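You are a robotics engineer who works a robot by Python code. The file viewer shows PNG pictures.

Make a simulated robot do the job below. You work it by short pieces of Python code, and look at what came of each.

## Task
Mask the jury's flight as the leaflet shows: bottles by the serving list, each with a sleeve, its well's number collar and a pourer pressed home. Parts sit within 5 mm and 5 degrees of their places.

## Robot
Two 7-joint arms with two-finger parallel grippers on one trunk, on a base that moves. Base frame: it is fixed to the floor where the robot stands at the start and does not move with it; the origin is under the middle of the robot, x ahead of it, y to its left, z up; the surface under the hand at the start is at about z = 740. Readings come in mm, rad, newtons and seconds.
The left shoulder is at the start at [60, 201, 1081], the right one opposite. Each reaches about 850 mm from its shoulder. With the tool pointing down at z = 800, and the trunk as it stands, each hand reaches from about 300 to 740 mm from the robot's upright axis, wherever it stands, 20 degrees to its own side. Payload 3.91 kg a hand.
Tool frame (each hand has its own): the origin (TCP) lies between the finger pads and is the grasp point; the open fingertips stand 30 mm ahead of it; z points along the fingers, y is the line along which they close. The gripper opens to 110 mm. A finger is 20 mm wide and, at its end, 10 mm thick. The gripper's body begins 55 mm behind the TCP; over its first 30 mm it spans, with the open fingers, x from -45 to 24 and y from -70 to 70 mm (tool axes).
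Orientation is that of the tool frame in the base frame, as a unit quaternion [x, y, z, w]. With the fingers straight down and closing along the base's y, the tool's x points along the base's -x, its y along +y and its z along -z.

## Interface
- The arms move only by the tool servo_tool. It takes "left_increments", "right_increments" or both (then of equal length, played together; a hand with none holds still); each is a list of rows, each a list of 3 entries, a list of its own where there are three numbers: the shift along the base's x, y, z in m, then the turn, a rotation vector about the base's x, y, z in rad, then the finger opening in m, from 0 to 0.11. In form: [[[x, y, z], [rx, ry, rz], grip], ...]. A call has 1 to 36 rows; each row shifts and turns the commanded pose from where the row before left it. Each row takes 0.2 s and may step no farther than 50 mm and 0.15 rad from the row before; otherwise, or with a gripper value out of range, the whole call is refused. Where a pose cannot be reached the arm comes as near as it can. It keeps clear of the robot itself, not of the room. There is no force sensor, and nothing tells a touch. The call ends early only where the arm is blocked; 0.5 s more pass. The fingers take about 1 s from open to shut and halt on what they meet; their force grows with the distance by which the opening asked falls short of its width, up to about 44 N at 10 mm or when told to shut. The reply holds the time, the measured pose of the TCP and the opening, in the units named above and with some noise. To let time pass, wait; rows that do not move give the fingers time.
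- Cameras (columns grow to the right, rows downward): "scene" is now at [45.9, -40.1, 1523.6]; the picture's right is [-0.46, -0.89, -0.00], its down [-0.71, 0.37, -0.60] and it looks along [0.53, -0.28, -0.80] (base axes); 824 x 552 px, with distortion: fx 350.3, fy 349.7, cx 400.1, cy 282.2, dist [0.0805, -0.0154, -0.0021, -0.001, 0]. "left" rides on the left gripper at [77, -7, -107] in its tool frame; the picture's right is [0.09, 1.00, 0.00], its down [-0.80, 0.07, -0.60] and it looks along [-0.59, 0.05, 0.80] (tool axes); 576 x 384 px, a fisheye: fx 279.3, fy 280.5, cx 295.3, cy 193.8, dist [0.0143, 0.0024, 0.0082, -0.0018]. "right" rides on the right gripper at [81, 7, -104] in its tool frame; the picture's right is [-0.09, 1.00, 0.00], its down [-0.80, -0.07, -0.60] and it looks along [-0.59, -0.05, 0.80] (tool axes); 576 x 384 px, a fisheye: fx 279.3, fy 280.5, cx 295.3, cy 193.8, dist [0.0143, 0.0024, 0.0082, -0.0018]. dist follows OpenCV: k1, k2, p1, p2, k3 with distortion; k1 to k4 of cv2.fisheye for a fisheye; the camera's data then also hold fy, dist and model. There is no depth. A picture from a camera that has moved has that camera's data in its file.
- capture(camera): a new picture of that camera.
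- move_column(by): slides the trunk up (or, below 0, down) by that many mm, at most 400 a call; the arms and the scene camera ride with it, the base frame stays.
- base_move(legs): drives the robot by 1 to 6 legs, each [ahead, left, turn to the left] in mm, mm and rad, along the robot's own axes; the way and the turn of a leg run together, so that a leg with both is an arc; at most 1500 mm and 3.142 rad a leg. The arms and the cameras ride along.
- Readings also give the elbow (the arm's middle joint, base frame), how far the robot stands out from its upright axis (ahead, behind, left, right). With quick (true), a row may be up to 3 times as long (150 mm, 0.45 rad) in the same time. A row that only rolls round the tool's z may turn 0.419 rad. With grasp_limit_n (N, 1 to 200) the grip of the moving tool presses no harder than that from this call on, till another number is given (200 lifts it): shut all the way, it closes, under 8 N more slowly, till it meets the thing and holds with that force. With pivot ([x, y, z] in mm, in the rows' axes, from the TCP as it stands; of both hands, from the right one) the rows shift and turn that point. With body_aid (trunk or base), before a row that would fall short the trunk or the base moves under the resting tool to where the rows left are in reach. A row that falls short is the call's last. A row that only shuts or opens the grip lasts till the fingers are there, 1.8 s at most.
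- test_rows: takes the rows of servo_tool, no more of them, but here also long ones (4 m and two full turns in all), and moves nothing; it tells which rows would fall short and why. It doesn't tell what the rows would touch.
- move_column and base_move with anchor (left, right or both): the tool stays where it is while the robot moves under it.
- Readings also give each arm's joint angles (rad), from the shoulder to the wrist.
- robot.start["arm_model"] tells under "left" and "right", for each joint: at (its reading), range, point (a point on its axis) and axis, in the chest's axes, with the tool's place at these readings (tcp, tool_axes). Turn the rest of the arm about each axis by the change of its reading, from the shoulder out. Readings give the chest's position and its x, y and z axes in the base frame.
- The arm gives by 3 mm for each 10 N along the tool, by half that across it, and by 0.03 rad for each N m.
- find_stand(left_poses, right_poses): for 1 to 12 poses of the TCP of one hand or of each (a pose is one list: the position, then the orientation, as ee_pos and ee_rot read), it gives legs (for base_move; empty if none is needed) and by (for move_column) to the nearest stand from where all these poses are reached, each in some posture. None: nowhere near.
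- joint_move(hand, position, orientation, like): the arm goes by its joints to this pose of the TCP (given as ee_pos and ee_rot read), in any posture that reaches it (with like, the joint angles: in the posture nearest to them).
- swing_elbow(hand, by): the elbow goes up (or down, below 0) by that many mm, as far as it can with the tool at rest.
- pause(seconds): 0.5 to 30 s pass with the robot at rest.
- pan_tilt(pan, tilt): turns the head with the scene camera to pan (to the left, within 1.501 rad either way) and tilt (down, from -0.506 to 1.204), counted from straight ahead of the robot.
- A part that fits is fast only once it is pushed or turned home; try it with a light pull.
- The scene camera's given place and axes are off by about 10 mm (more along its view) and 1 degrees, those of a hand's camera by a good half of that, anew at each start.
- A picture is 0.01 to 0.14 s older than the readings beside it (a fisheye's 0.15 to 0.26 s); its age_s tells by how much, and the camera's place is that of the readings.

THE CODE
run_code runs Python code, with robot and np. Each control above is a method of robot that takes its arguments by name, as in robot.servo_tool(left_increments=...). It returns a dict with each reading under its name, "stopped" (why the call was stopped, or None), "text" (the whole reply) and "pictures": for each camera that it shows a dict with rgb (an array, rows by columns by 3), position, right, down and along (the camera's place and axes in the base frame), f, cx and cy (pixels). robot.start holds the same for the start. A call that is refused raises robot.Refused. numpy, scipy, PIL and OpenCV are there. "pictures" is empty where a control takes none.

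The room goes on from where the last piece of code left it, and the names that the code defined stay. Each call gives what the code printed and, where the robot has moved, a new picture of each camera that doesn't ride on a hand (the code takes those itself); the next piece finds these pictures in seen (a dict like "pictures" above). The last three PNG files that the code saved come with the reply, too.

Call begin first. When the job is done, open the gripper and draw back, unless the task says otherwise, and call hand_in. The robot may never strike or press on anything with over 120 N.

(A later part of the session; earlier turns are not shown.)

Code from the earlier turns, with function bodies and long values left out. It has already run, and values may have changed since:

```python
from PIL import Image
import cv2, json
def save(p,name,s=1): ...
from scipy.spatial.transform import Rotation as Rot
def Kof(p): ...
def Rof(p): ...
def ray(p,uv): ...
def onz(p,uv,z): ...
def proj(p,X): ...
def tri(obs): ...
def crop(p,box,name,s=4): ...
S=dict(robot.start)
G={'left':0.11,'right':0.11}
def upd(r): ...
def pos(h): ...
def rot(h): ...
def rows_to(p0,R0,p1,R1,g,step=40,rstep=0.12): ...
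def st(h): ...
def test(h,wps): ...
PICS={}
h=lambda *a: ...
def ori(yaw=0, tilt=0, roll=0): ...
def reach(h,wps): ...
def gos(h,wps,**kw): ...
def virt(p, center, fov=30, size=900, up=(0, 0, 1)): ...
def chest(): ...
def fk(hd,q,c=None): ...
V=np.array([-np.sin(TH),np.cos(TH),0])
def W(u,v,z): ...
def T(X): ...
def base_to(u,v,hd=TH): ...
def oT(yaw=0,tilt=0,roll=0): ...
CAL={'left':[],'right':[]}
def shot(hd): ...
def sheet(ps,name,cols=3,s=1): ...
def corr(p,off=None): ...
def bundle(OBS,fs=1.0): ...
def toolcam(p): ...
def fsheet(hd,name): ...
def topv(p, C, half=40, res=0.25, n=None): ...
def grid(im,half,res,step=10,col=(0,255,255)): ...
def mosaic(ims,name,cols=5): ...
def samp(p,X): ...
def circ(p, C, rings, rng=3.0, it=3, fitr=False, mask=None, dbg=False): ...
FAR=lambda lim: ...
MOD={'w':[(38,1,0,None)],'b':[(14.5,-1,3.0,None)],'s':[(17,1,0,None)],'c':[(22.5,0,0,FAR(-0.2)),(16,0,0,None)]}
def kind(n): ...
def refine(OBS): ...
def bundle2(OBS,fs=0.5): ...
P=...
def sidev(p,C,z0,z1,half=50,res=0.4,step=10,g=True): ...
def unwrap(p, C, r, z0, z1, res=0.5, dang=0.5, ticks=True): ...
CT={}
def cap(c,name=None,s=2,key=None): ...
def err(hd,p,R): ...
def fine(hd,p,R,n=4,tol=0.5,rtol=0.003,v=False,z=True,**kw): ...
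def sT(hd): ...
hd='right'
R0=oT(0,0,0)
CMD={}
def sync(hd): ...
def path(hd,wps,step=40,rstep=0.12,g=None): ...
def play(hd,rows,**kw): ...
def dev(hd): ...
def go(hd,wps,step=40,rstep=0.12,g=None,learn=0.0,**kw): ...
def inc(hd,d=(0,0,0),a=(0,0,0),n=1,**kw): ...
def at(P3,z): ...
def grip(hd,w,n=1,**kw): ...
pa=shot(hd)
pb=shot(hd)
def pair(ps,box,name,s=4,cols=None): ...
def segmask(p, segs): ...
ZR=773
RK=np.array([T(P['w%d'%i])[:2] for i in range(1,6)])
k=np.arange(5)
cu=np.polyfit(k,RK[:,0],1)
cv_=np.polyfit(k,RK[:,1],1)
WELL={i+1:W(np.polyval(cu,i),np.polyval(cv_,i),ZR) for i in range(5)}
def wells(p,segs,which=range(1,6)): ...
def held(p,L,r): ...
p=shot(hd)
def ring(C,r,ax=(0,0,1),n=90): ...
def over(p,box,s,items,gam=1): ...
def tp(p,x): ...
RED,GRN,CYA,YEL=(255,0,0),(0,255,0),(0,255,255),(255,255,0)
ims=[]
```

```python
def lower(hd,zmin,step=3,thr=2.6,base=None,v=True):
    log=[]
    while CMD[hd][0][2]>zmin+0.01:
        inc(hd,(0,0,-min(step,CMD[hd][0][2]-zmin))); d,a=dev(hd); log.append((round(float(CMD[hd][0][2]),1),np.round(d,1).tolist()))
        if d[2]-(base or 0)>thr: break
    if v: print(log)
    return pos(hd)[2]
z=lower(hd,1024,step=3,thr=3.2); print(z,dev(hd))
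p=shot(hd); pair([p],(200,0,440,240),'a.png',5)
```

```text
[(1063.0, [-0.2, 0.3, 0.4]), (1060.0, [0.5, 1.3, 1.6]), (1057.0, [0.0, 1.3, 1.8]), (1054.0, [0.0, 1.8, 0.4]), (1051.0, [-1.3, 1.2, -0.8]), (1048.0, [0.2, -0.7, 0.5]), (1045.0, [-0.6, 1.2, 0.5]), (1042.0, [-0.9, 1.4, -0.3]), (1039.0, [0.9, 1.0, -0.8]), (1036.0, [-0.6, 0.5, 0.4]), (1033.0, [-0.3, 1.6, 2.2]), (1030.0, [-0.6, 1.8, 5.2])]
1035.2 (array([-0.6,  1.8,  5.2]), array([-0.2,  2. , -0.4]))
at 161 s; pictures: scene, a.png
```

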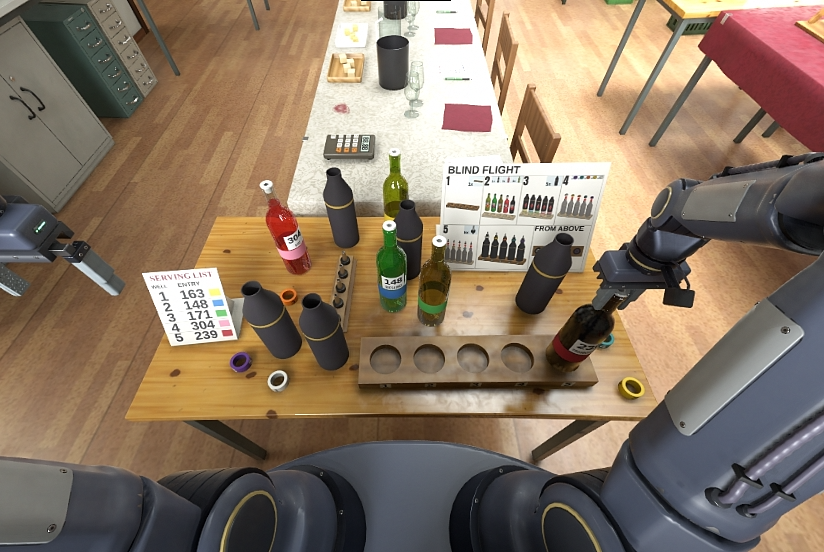

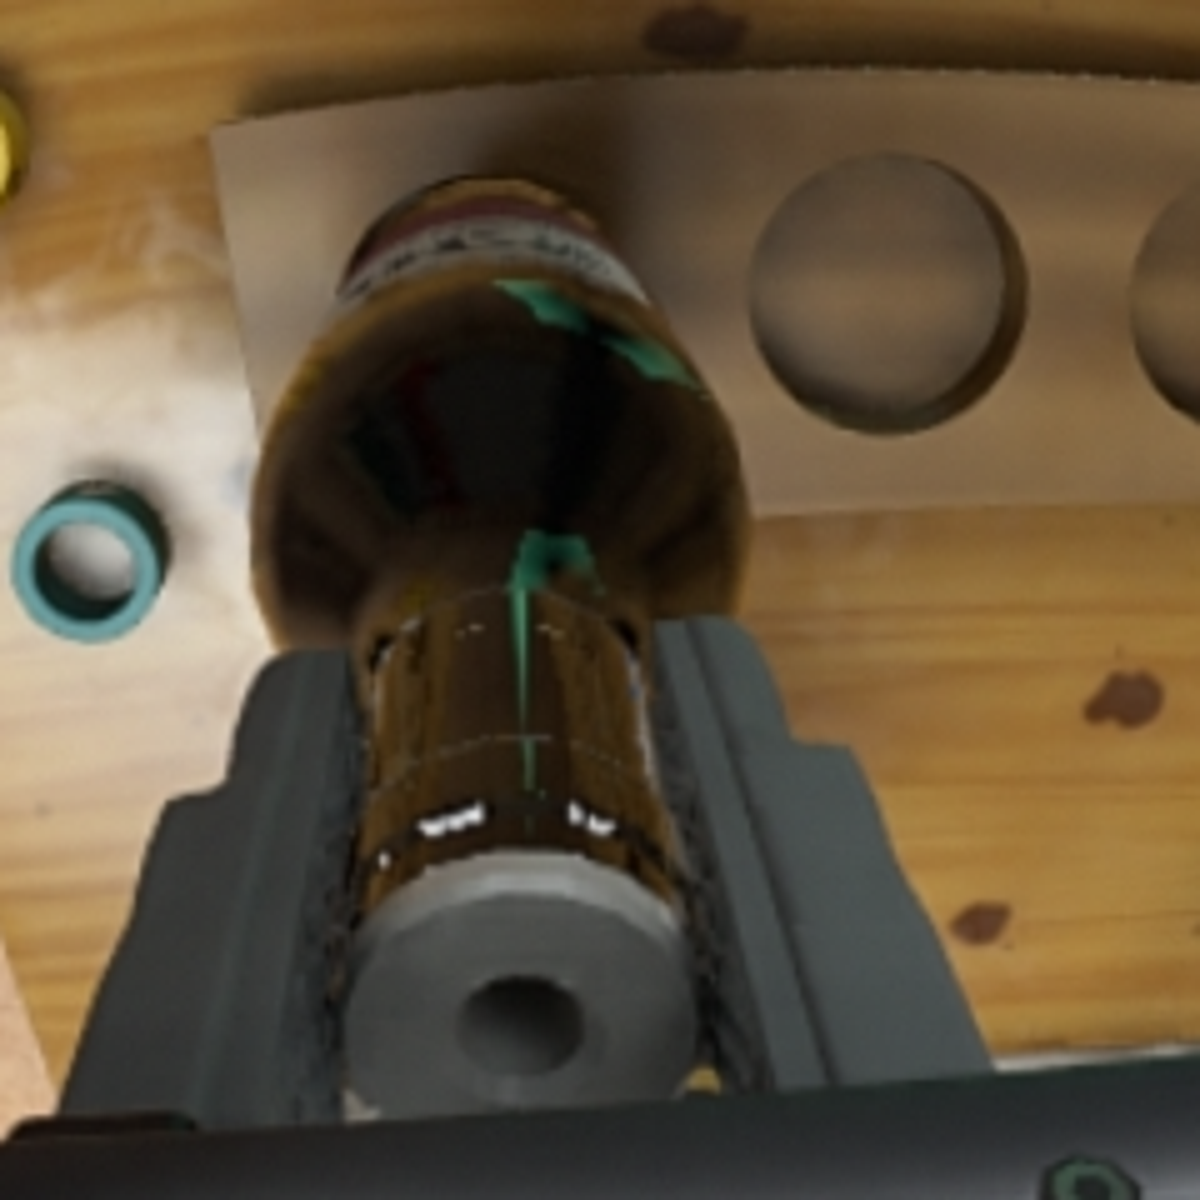

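```python
inc(hd,(0,0,3)); grip(hd,36); grip(hd,60)
go(hd,[(at(CMD[hd][0],1110),None)],step=20)
p=shot(hd); C=circ(p,at(WELL[5],1058),MOD['b'],rng=4); print(T(C[0]-WELL[5]),C[1:]); wells(p,[(at(WELL[5],1058),WELL[5],39)])
save(p,'a.png',2)
```

```text
[ -0.4   1.  285. ] (0.38647086880594894, 40, np.float64(0.0))
 well 1 off [-0.   1.5] e 0.20 72
 well 2 off [-0.2  0.9] e 0.22 72
 well 3 off [-0.3  0.4] e 0.17 72
 well 4 off [-0.6 -0. ] e 0.16 72
 well 5 off [-1.9  3.1] e 0.43 19
at 166 s; pictures: scene, a.png
```

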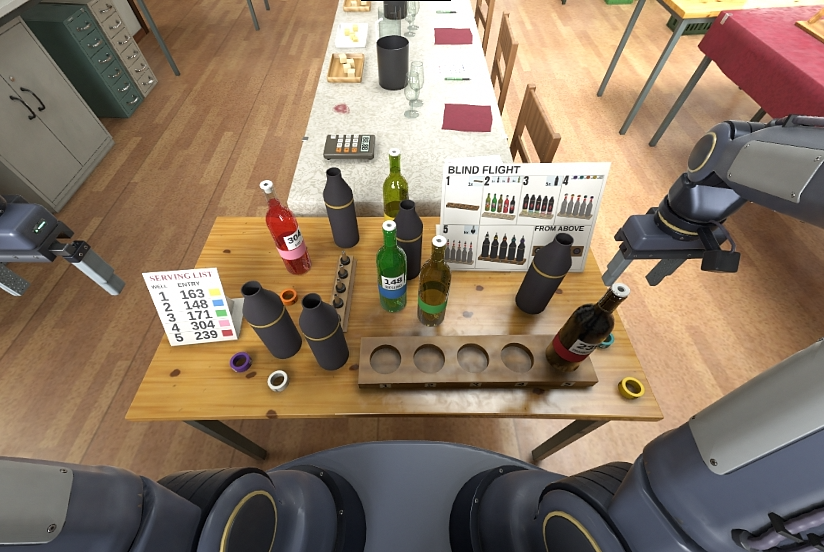

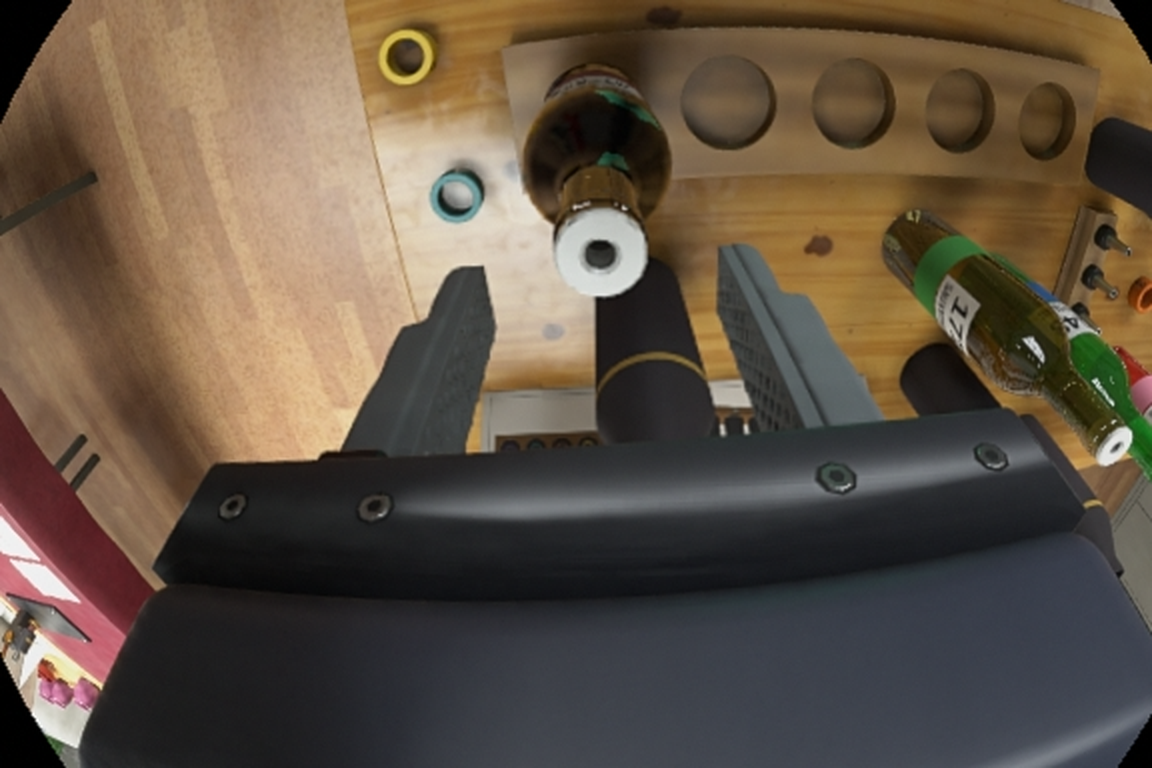

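```python
def find_top(hd,C0,mod,rng=4):
    p=shot(hd); C,e,ni,dr=circ(p,C0,mod,rng=rng,mask=segmask(p,[]))
    print('  top',T(C),'shift',T(C-C0)[:2],'e %.2f'%e,ni); assert ni>=20
    return C,p
def aim(hd,C,p):
    # commanded xy that brings the TCP over C, as measured in picture p
    return CMD[hd][0]+np.r_[(C-p['tcp'])[:2],0]
def pick_bottle(hd,n,R,via=[]):
    C0=at(P[n],1043)
    gos(hd,via+[(at(C0,1135),R)],g=0.06,learn=0.3); go(hd,[(at(C0,1085),R)],step=20,learn=0.3)
    C,p=find_top(hd,C0,MOD['b']); t=aim(hd,C,p)
    go(hd,[(at(t,1045),R)],step=15)
    C,p=find_top(hd,C,MOD['b']); t=aim(hd,C,p)
    go(hd,[(at(t,1020),R)],step=15); print(dev(hd))
    grip(hd,36); w=grip(hd,0); print('width',w); assert 27<w<32
    pa=shot(hd)
    inc(hd,(0,0,15),n=3); inc(hd,(0,0,50),n=3); pb=shot(hd); print(dev(hd))
    return pa,pb
hd='right'
pa,pb=pick_bottle(hd,'b171',oT(104),via=[(W(480,-500,1140),R0)])
gos(hd,[(W(540,-280,1085),oT(52)),(at(WELL[3],1085),R0),(at(WELL[3],1064),R0)],step=15); print(dev(hd))
p=shot(hd); ww=wells(p,[held(p,282,38),(at(WELL[5],1058),WELL[5],39)]); sT(hd)
def bottle_view(p,i,name,ref=None):
    ims=[]
    box=(240,20,360,230) if p['cam']=='right' else (230,20,350,240)
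    for q in ([ref] if ref else [])+[p]:
        z=q['R'].as_matrix()[:,2]
        it=[(ring(tp(q,[0,0,281]),36,z,40),RED),(ring(tp(q,[0,0,1020-803]),36,z,40),YEL),(ring(tp(q,[0,0,1020-935]),36,z,40),YEL),(ring(WELL[i],38.4,n=40),CYA),(ring(tp(q,[0,0,-23]),14.4,z,40),RED)]
        ims.append(over(q,box,7,it,0.7))
    mosaic(ims,name,2)
bottle_view(p,3,'a.png',pa)
```

```text
top [ 607.5 -219.4 1043. ] shift [0.4 0.2] e 0.16 65
  top [ 609.  -220.9 1043. ] shift [ 1.5 -1.5] e 0.35 38
(array([ 0.3, -0.3, -0.5]), array([-2.8, -0.6,  1.4]))
width 29.6
(array([-0.7,  0.2, -1.5]), array([-5.1,  3.2,  1.4]))
(array([1.2, 0.9, 0.5]), array([1.4, 6.2, 3.8]))
 well 1 off [0.2 1.7] e 0.15 72
 well 2 off [0.1 1. ] e 0.12 70
 well 4 off [-0.1  0.9] e 0.18 71
right uvz [ 471.  -311.9 1064.5] z [-0.006, 0.001, -1.0] x [-1.0, -0.004, 0.006] w 29.6 q [-0.752, 0.44, -0.651, 1.932, -0.106, 0.909, 0.204] elb [ 229.7 -363.3 1463.2] chest 1141.2
at 184 s; pictures: scene, a.png
```

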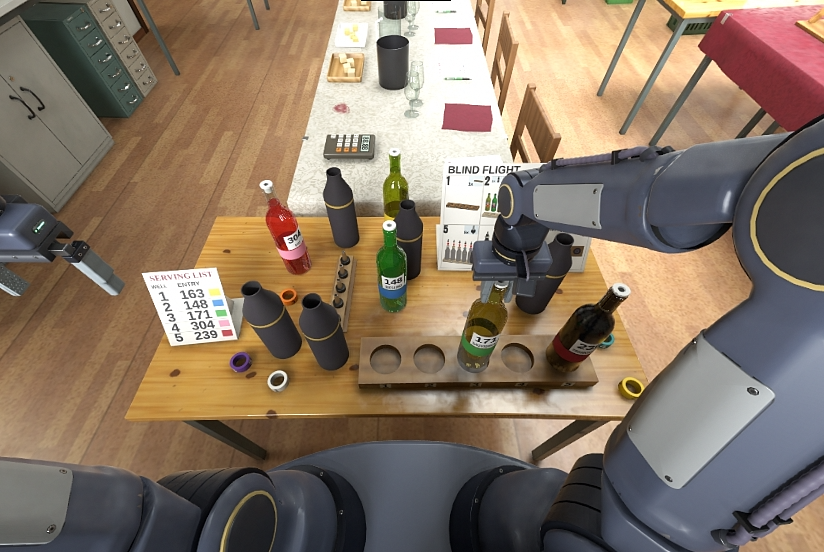

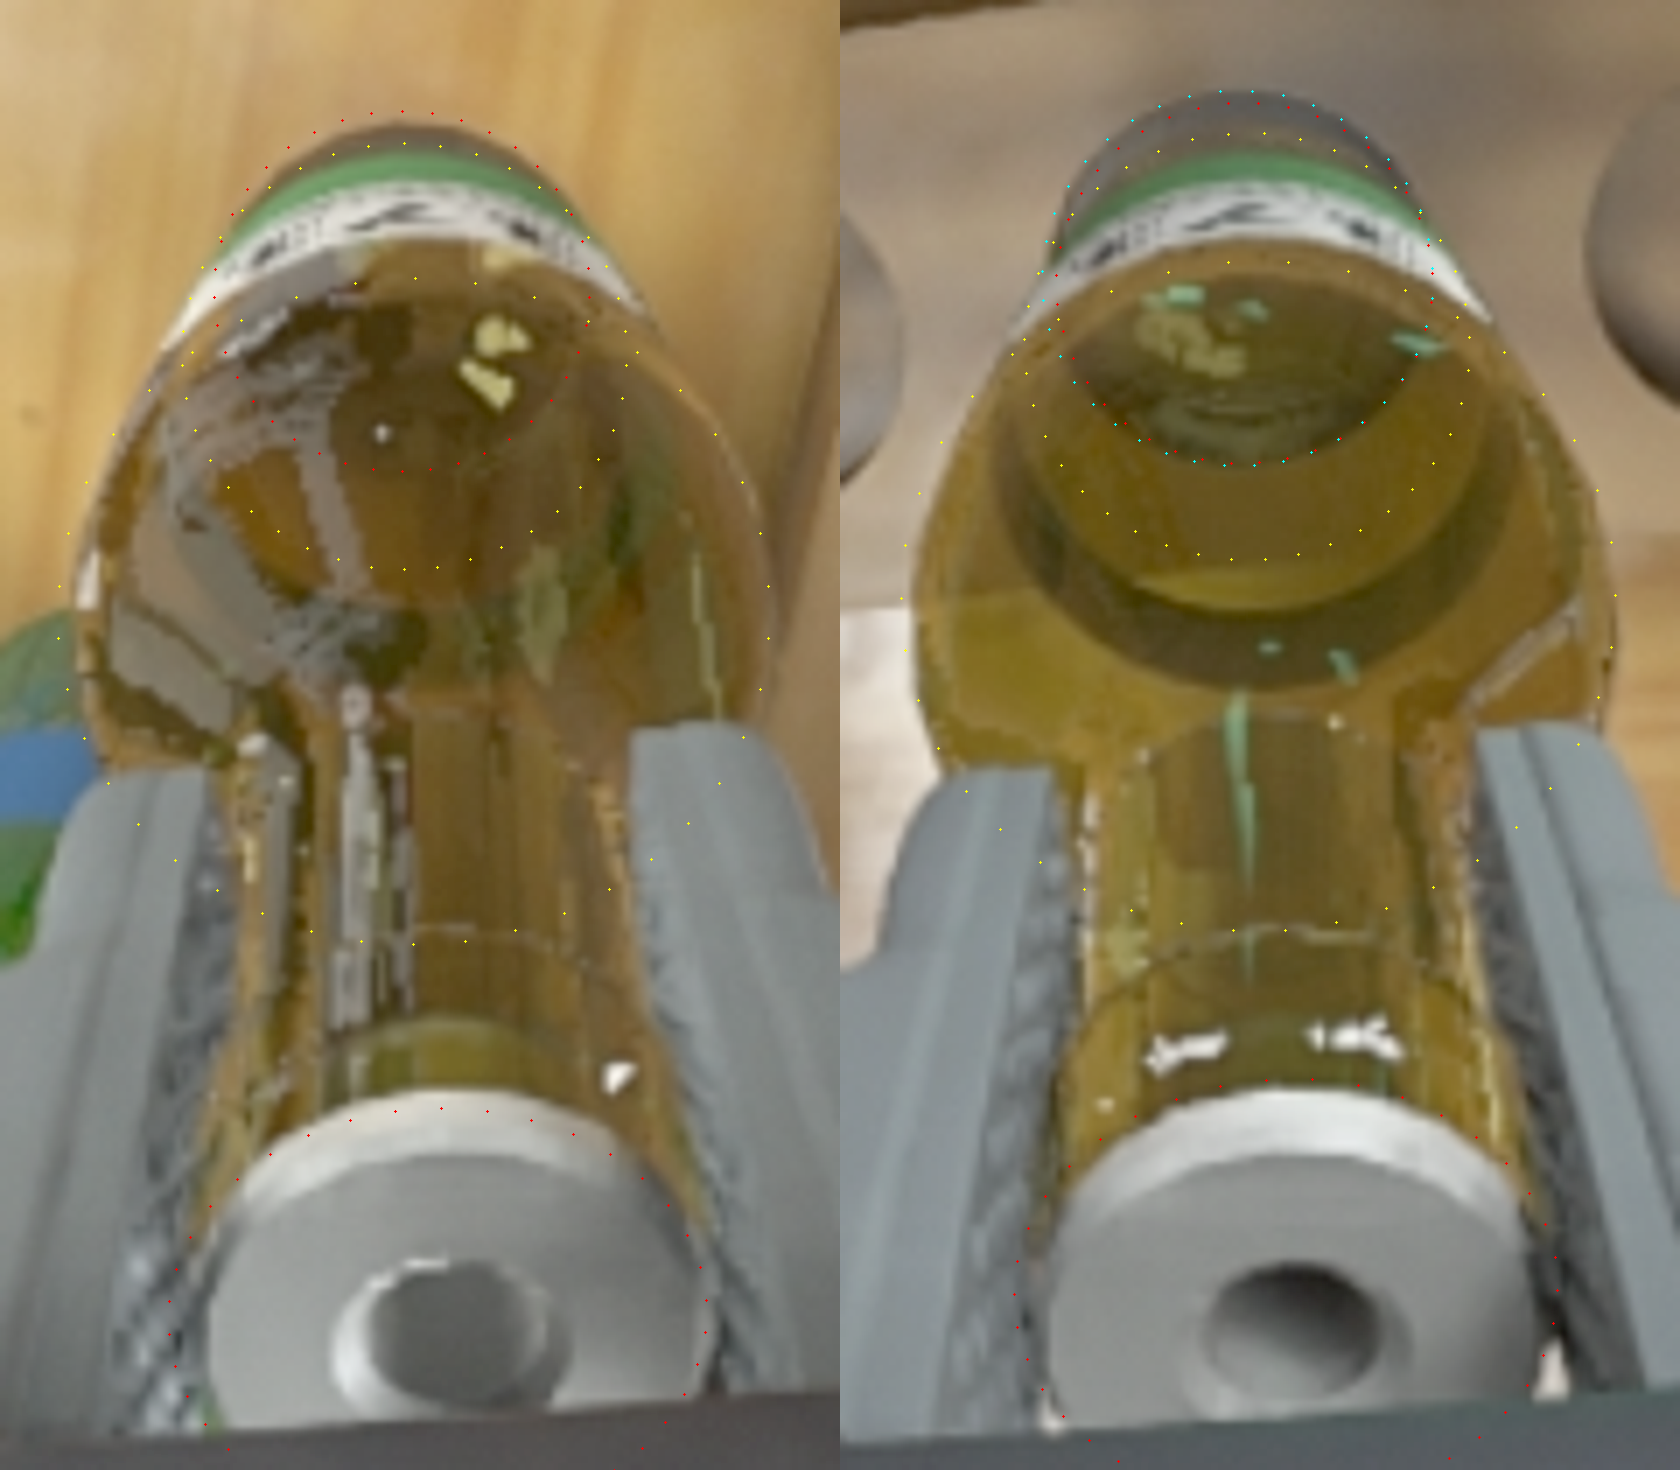

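```python
CP={hd:np.median([p['R'].inv().apply(p['position']-p['tcp']) for p in CAL[hd]],0) for hd in CAL}; print(CP)
def fixp(p):
    p['R']=Rot.from_matrix(Rof(p))*CT[p['cam']].inv(); p['tcp']=p['position']-p['R'].apply(CP[p['cam']]); return p
def cap(c,name=None,s=2,key=None):
    p=robot.capture(camera=c)['pictures'][c]; p['cam']=c
    if c!='scene': fixp(p); p['w']=S[c+'_width']
    if name: save(p,name+'.png',s)
    if key or name: PICS[key or name]=p
    return p
def band(p,dz=217,r=36.3,rng=5):
    # fits the label's lower edge (white against the band) of a held bottle; gives the axis there
    C0=tp(p,[0,0,dz]); C,e,ni,dr=circ(p,C0,[(r,-1,0,lambda f,n:f<-0.6)],rng=rng)
    return C,e,ni
for q in (pa,p): fixp(q)
for q in (pa,pb,p):
    C,e,ni=band(q,1020-838); print(q['R'].inv().apply(C-q['tcp']),e,ni,T(C))
print(T(WELL[3]))
for i in(0,3,10):
    pass
# radius of a standing bottle from its band, seen from several sides
for q in [CAL['left'][k] for k in(6,7,8,10,11)]+[CAL['right'][k] for k in(6,7)]:
    ims=[]
mosaic([sidev(CAL['left'][11],P['b148'],720,860,50,0.2,5),sidev(CAL['left'][10],P['b148'],720,860,50,0.2,5),sidev(CAL['right'][0],P['b171'],720,860,50,0.2,5)],'a.png',3)
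```

```text
{'left': array([  76.9,   -7.1, -107.3]), 'right': array([  80.7,    7.3, -104.8])}
[ -3.   -0.2 182. ] 0.29039949085935696 18 [ 607.2 -220.1  837.2]
[ -2.4  -1.8 182. ] 0.2495363347824644 18 [ 608.7 -219.8  901.5]
[ -3.   -0.3 182. ] 0.22396084035414593 17 [ 473.6 -311.4  882.3]
[ 469.9 -312.5  773. ]
at 184 s; pictures: a.png
```

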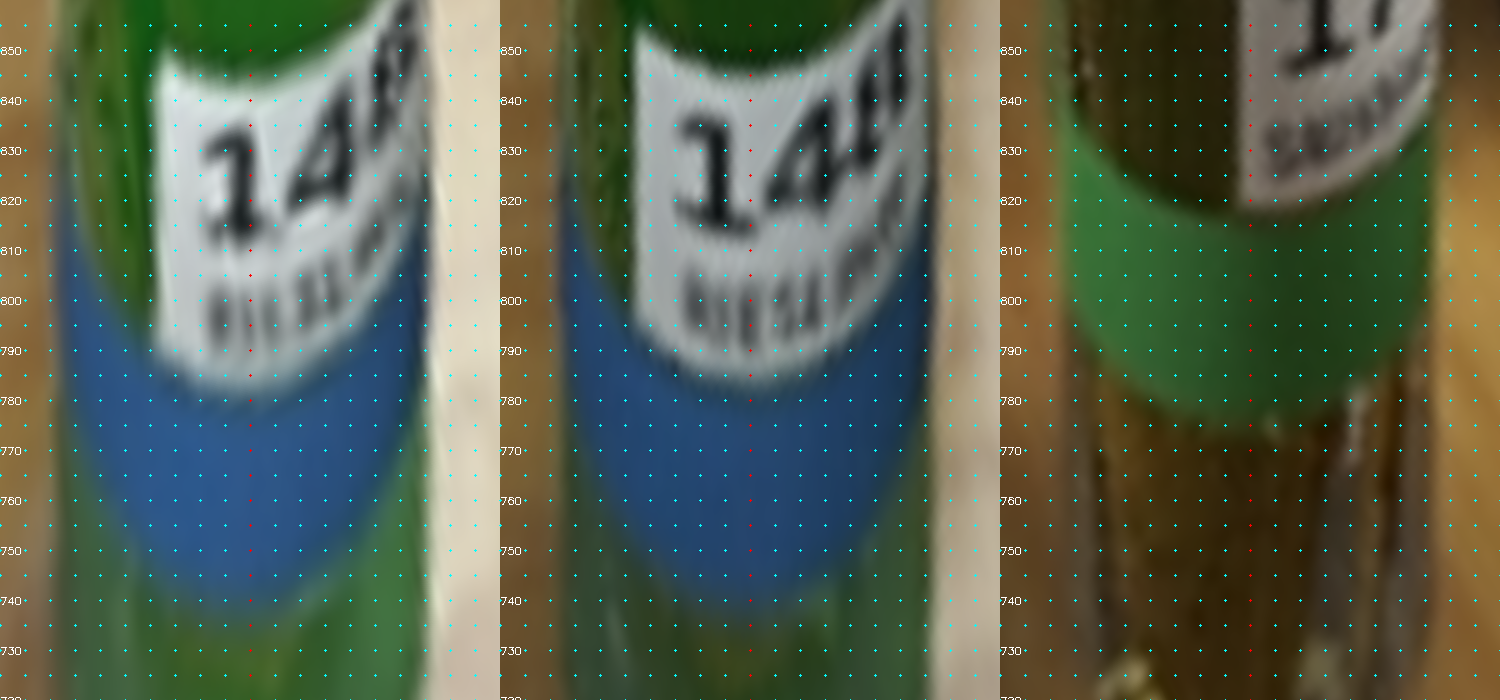

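```python
def well_est(p,i,segs):
    ww=wells(p,segs,[j for j in range(1,6) if j!=i and j not in FILLED])
    js=np.array(sorted(ww)); D=np.array([ww[j]-WELL[j] for j in js]); wt=1/np.abs(js-i)**2
    if len(js)>=3: off=np.array([np.polyval(np.polyfit(js,D[:,k],1,w=np.sqrt(wt)),i) for k in range(3)])
    else: off=(D*wt[:,None]).sum(0)/wt.sum()
    return WELL[i]+off
FILLED={5}
def check_bottle(hd,i,ref=None):
    p=shot(hd); wc=well_est(p,i,[held(p,282,38)]+[(at(WELL[j],1058),WELL[j],39) for j in FILLED])
    C,e,ni=band(p,182); bot=C+p['R'].as_matrix()[:,2]*99
    print('bottom',T(bot),'well',T(wc),'fit',round(e,2),ni,'miss',T(bot-wc)[:2]); bottle_view(p,i,'a.png',ref)
    return T(wc-bot)
inc(hd,(-2.8,0,-3)); d=check_bottle(hd,3)
```

```text
well 1 off [-0.7  0.7] e 0.21 72
 well 2 off [-1.   0.5] e 0.20 72
 well 4 off [-1.1  1. ] e 0.20 71
bottom [ 469.8 -311.5  778.5] well [ 468.8 -311.7  773. ] fit 0.26 17 miss [1.  0.2]
at 185 s; pictures: scene, a.png
```

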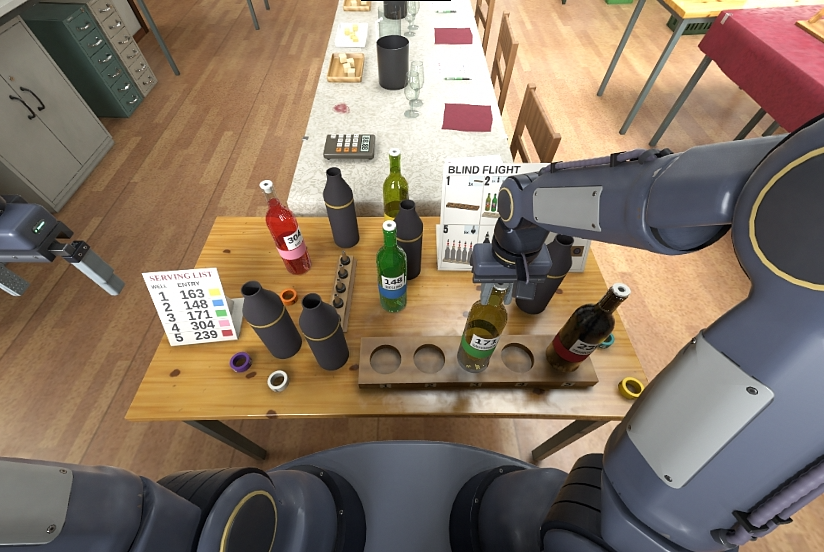

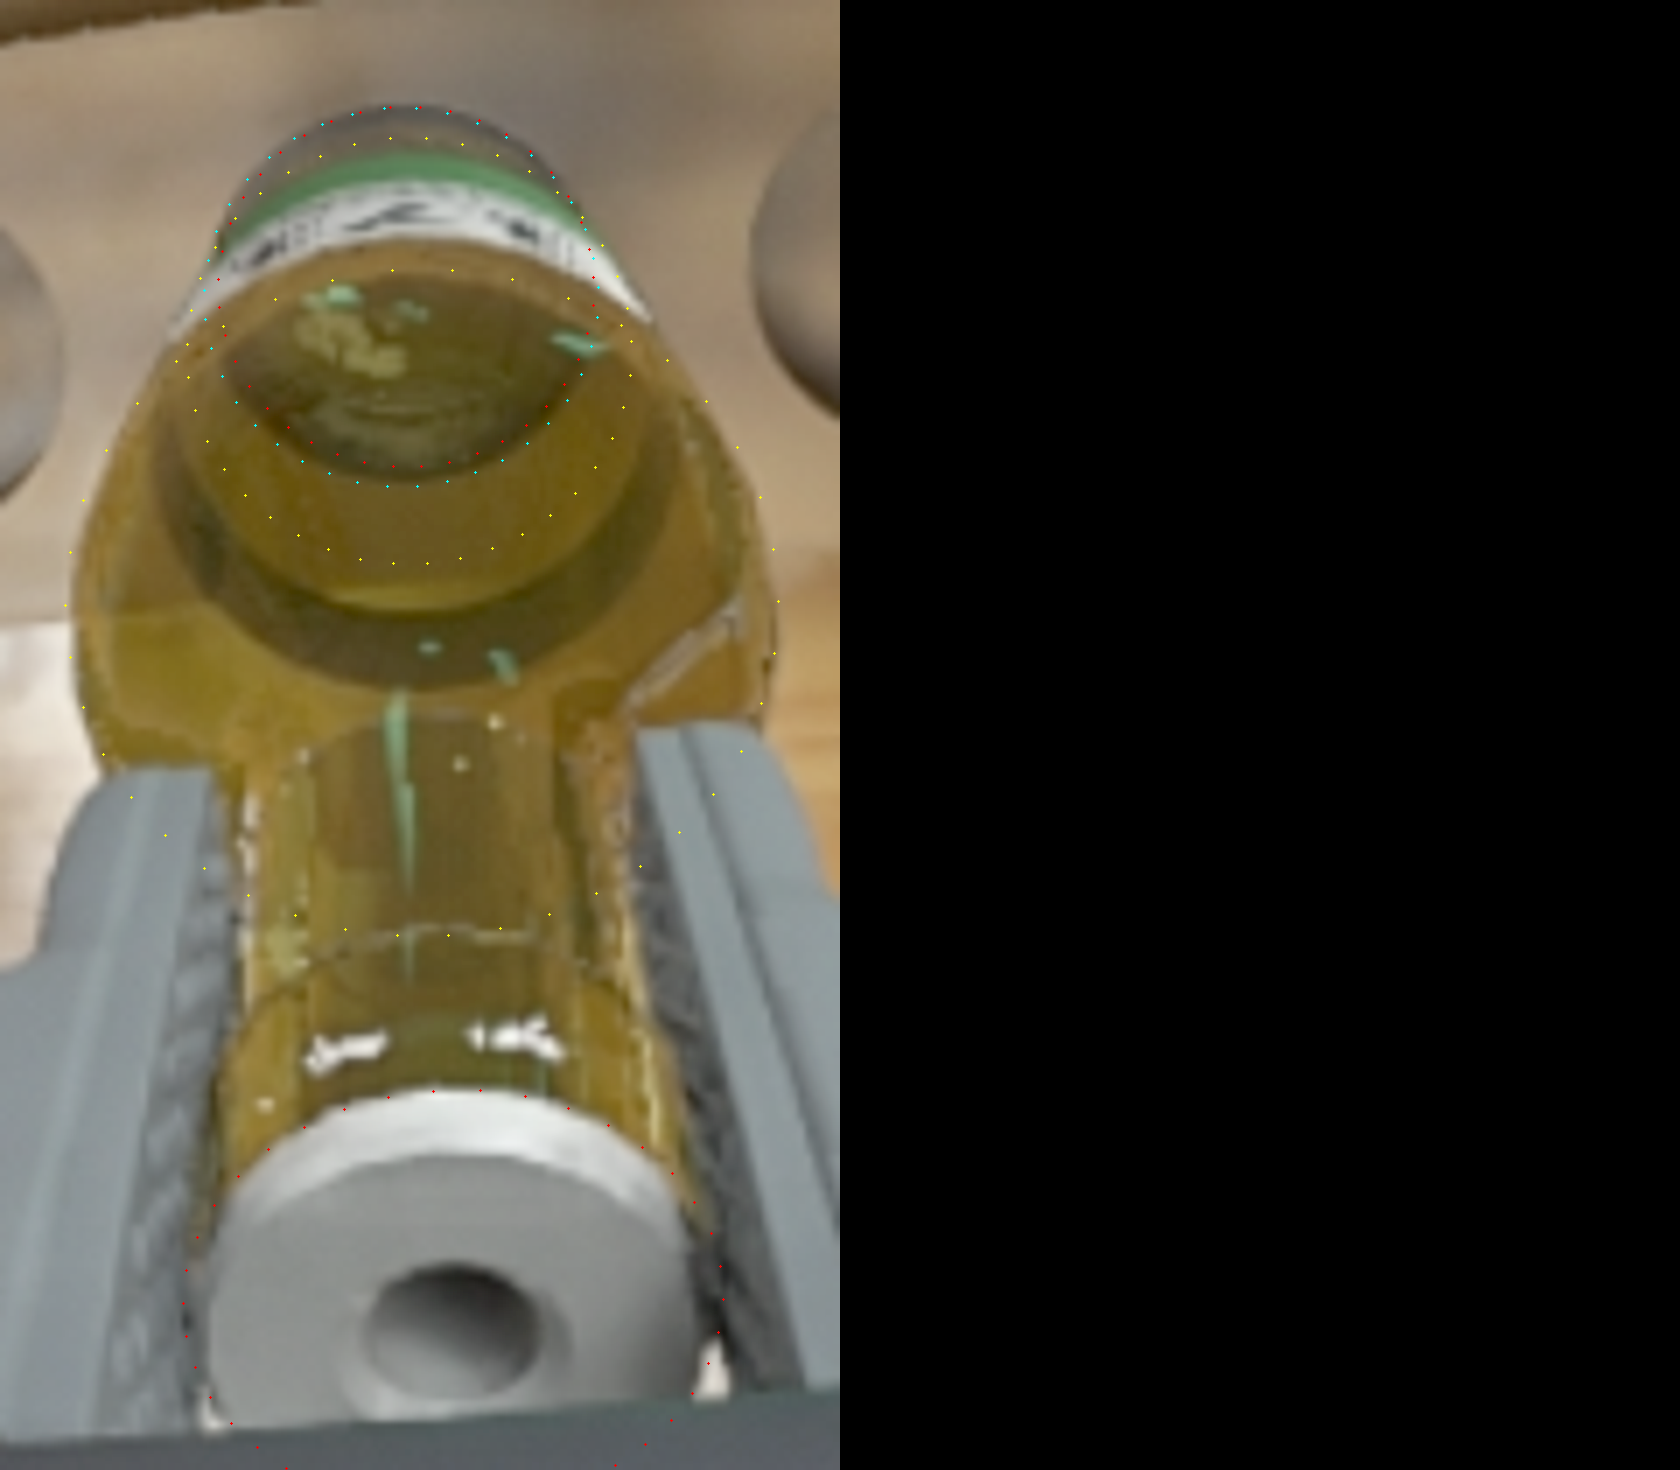

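```python
def set_bottle(hd,i,d=(0,0),z0=1020):
    inc(hd,(d[0],d[1],-3)); z=lower(hd,z0+9,step=3,thr=3.0); print('rest at',z)
    assert abs(z-(z0+15))<3.5,'not on the floor'
    inc(hd,(0,0,2)); grip(hd,36); grip(hd,60)
    go(hd,[(at(CMD[hd][0],1110),None)],step=20)
    FILLED.add(i)
    p=shot(hd); C=circ(p,at(WELL[i],1058),MOD['b'],rng=4); print('top off',T(C[0]-WELL[i])[:2],C[1:3]); save(p,'a.png',2)
    wells(p,[(at(WELL[j],1058),WELL[j],39) for j in FILLED],[j for j in range(1,6) if j not in FILLED])
set_bottle(hd,3,(-0.7,-0.2))
```

```text
[(1055.0, [2.0, 0.2, 0.4]), (1052.0, [-0.6, 0.7, 0.3]), (1049.0, [0.6, 0.8, 0.9]), (1046.0, [-0.2, 0.0, 0.4]), (1043.0, [1.1, 0.9, -0.4]), (1040.0, [-0.1, 0.7, -0.5]), (1037.0, [1.6, 1.0, -0.2]), (1034.0, [0.8, 0.4, 1.1]), (1031.0, [0.8, 0.6, 4.1])]
rest at 1035.1
top off [-1.6  1.4] (0.4105765697333682, 36)
 well 1 off [0.7 0.7] e 0.24 72
 well 2 off [0.3 0.4] e 0.15 71
 well 4 off [-0.1  0.4] e 0.23 72
at 195 s; pictures: scene, a.png
```

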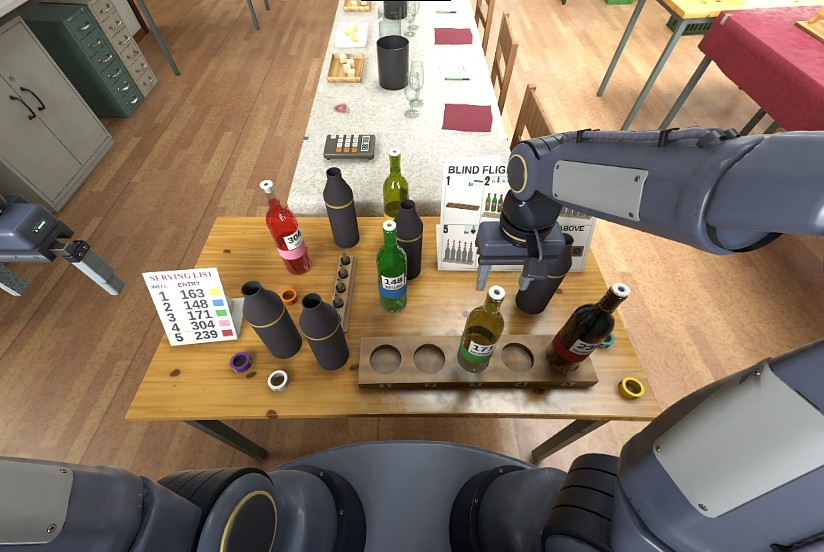

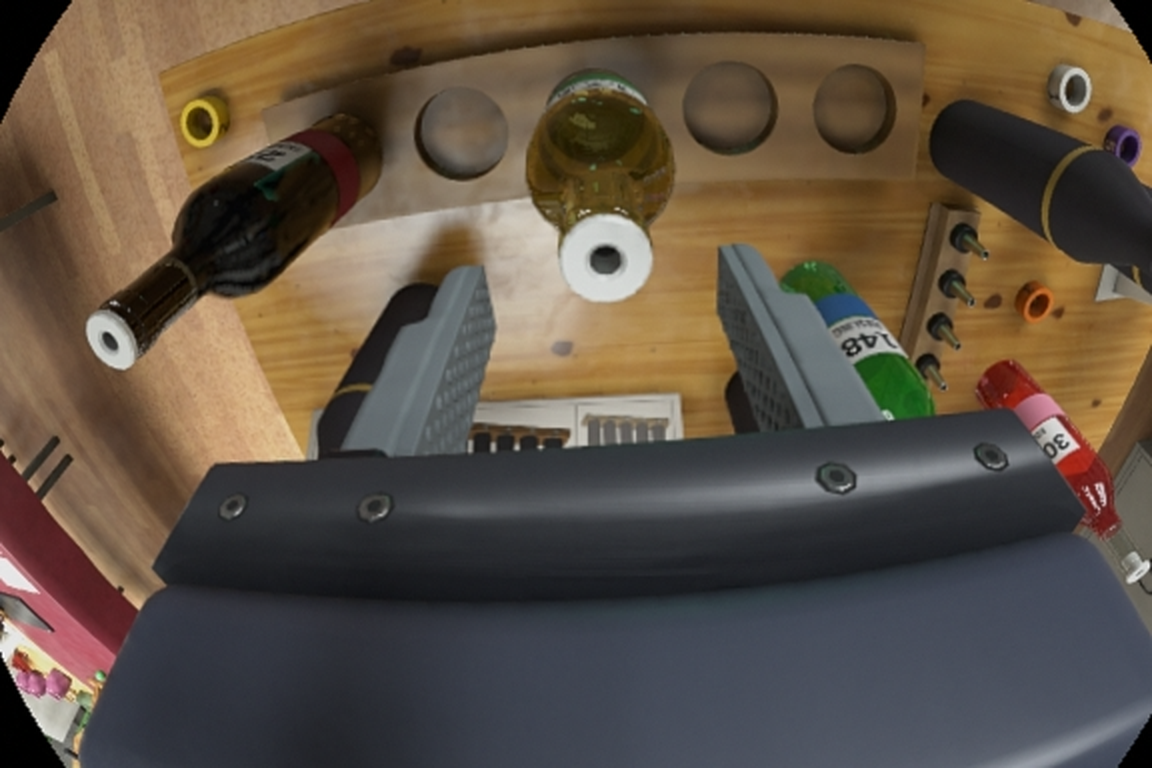

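```python
def pick_bottle(hd,n,R,via=[],lift=65):
    C0=at(P[n],1043)
    gos(hd,via+[(at(C0,1135),R)],g=0.06,learn=0.3); go(hd,[(at(C0,1085),R)],step=20,learn=0.3)
    C,p=find_top(hd,C0,MOD['b'],rng=5); t=aim(hd,C,p)
    go(hd,[(at(t,1045),R)],step=15)
    C2,p=find_top(hd,C,MOD['b']); y=R.as_matrix()[:,1]; t=t+0.7*y*((C2-p['tcp'])@y)
    go(hd,[(at(t,1020),R)],step=15); print(dev(hd))
    grip(hd,36); w=grip(hd,0); print('width',w); assert 27<w<32
    pa=shot(hd)
    inc(hd,(0,0,15),n=3); inc(hd,(0,0,lift-15),n=int(np.ceil((lift-15)/18))); pb=shot(hd); print(dev(hd))
    return pa,pb
pa,pb=pick_bottle(hd,'b148',oT(6),via=[(W(480,-300,1140),R0)])
gos(hd,[(at(WELL[2]+W(60,0,0),1085),R0),(at(WELL[2],1085),R0),(at(WELL[2],1064),R0)],step=15); print(dev(hd))
d=check_bottle(hd,2,pa)
```

```text
top [ 651.3 -116.4 1043. ] shift [0.3 0.4] e 0.35 39
  top [ 651.6 -116.7 1043. ] shift [ 0.2 -0.3] e 0.27 59
(array([ 0.2, -0.6,  0.4]), array([-0.6,  4. ,  9.2]))
width 29.4
(array([ 0. ,  0.7, -0.2]), array([-1.7, -2.3,  7.2]))
(array([-0.8,  0.9,  0.9]), array([-2.6,  5.8,  3.8]))
 well 1 off [0.2 0.5] e 0.19 72
 well 4 off [0.3 0.9] e 0.16 26
bottom [ 466.2 -203.9  783.4] well [ 468.3 -206.   773. ] fit 0.32 18 miss [-2.2  2.1]
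at 210 s; pictures: scene, a.png
```

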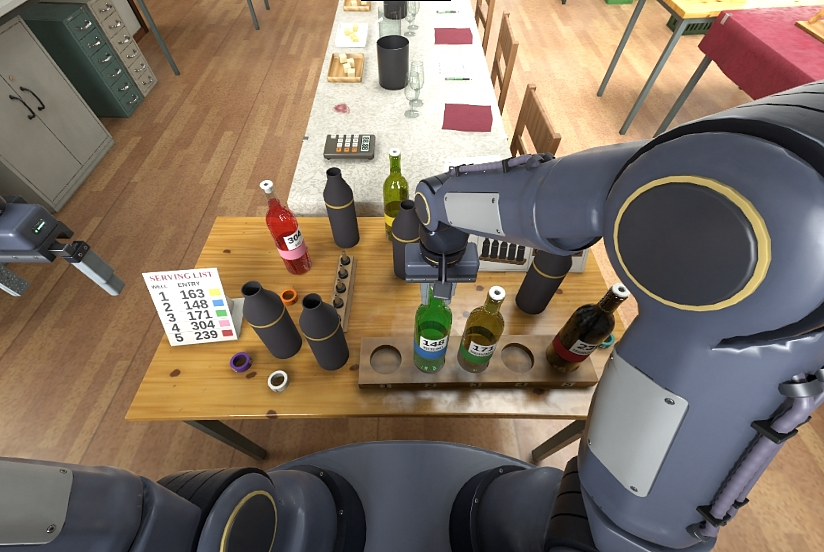

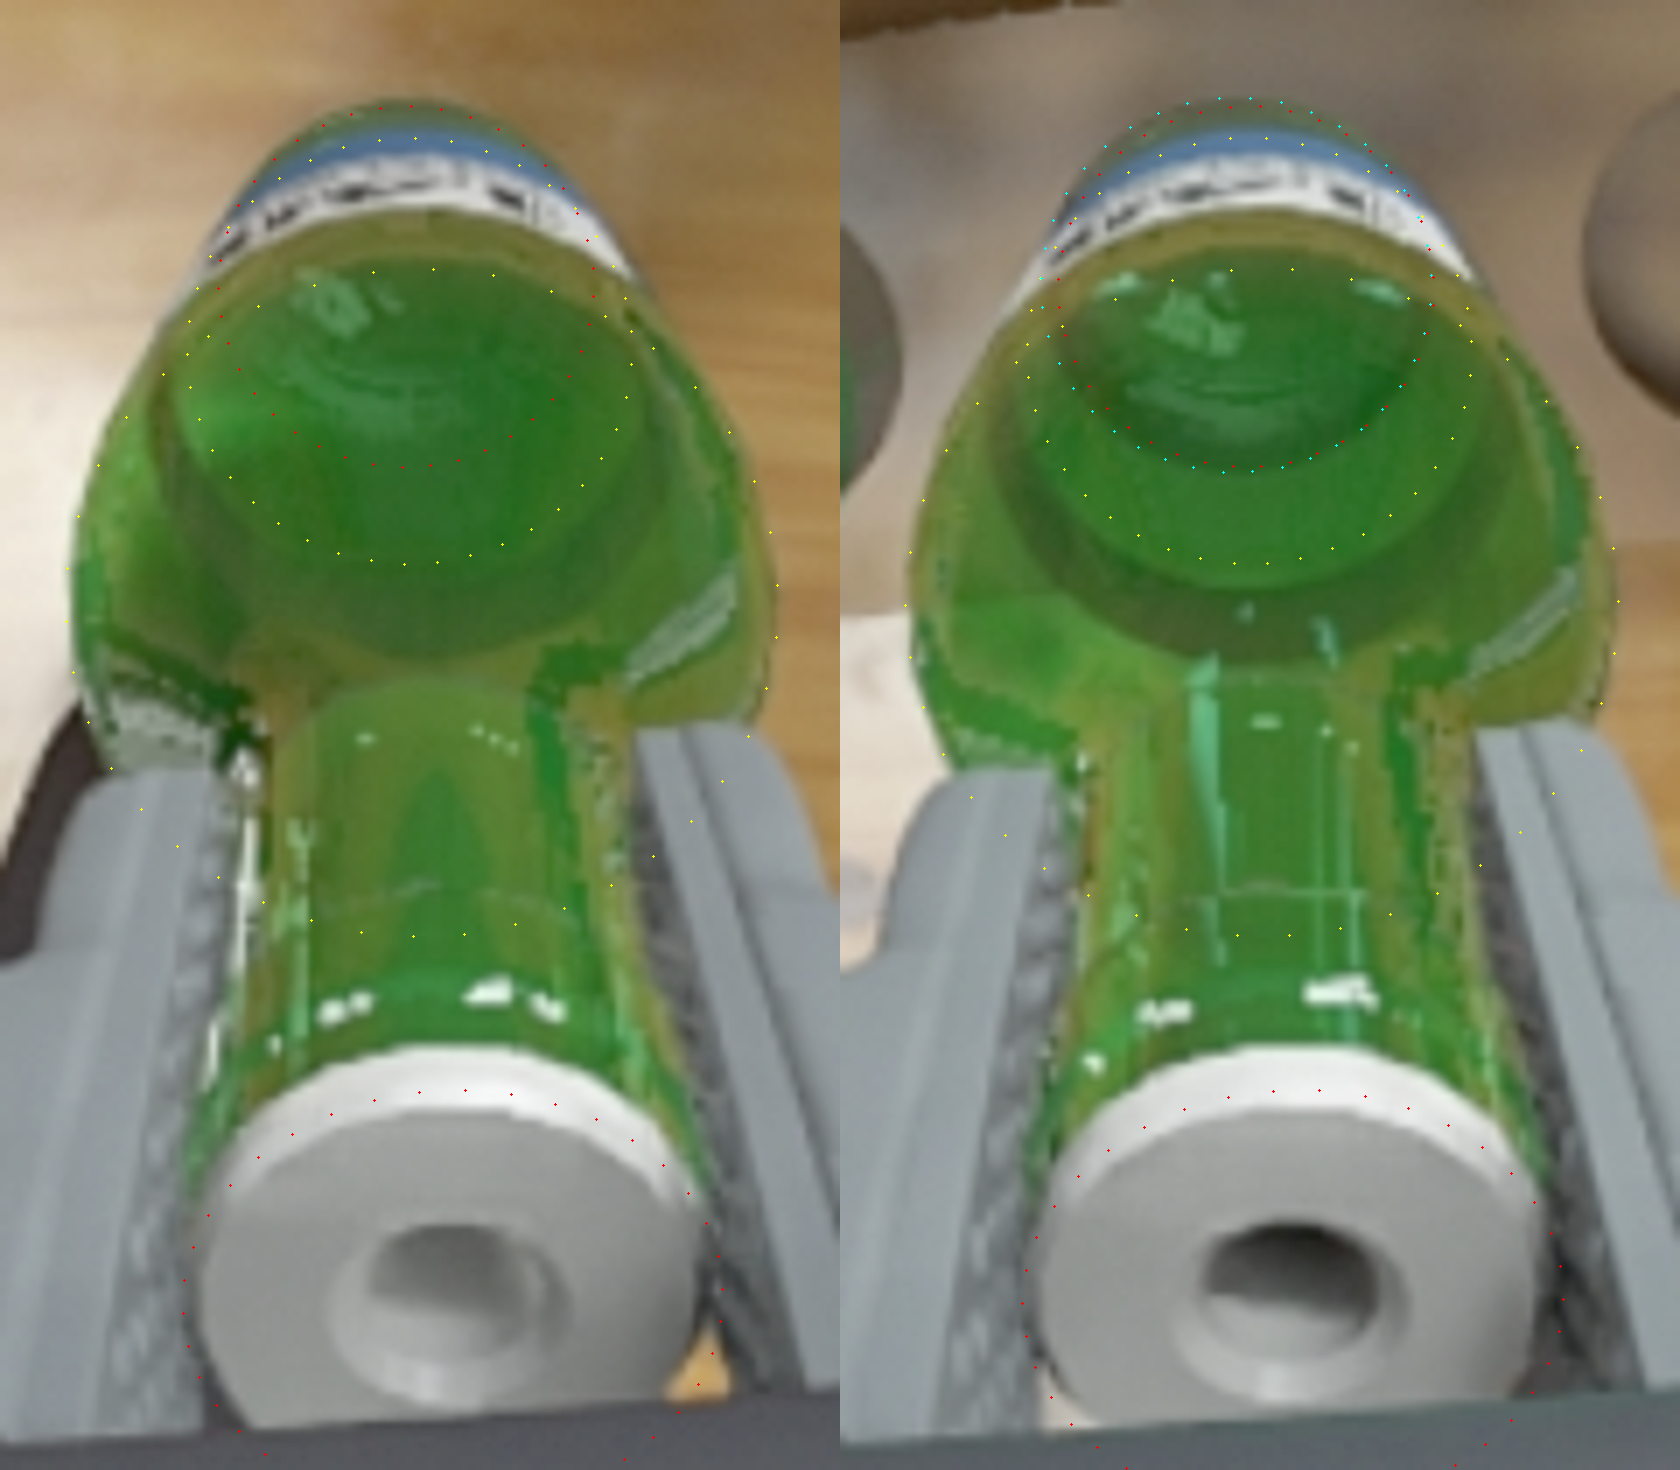

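```python
inc(hd,(2.7,-1.7,-3)); d=check_bottle(hd,2)
```

```text
well 1 off [0.5 1.3] e 0.20 72
 well 4 off [0.4 1. ] e 0.19 25
bottom [ 468.9 -206.1  781.4] well [ 468.5 -205.4  773. ] fit 0.37 18 miss [ 0.3 -0.7]
at 211 s; pictures: scene, a.png
```

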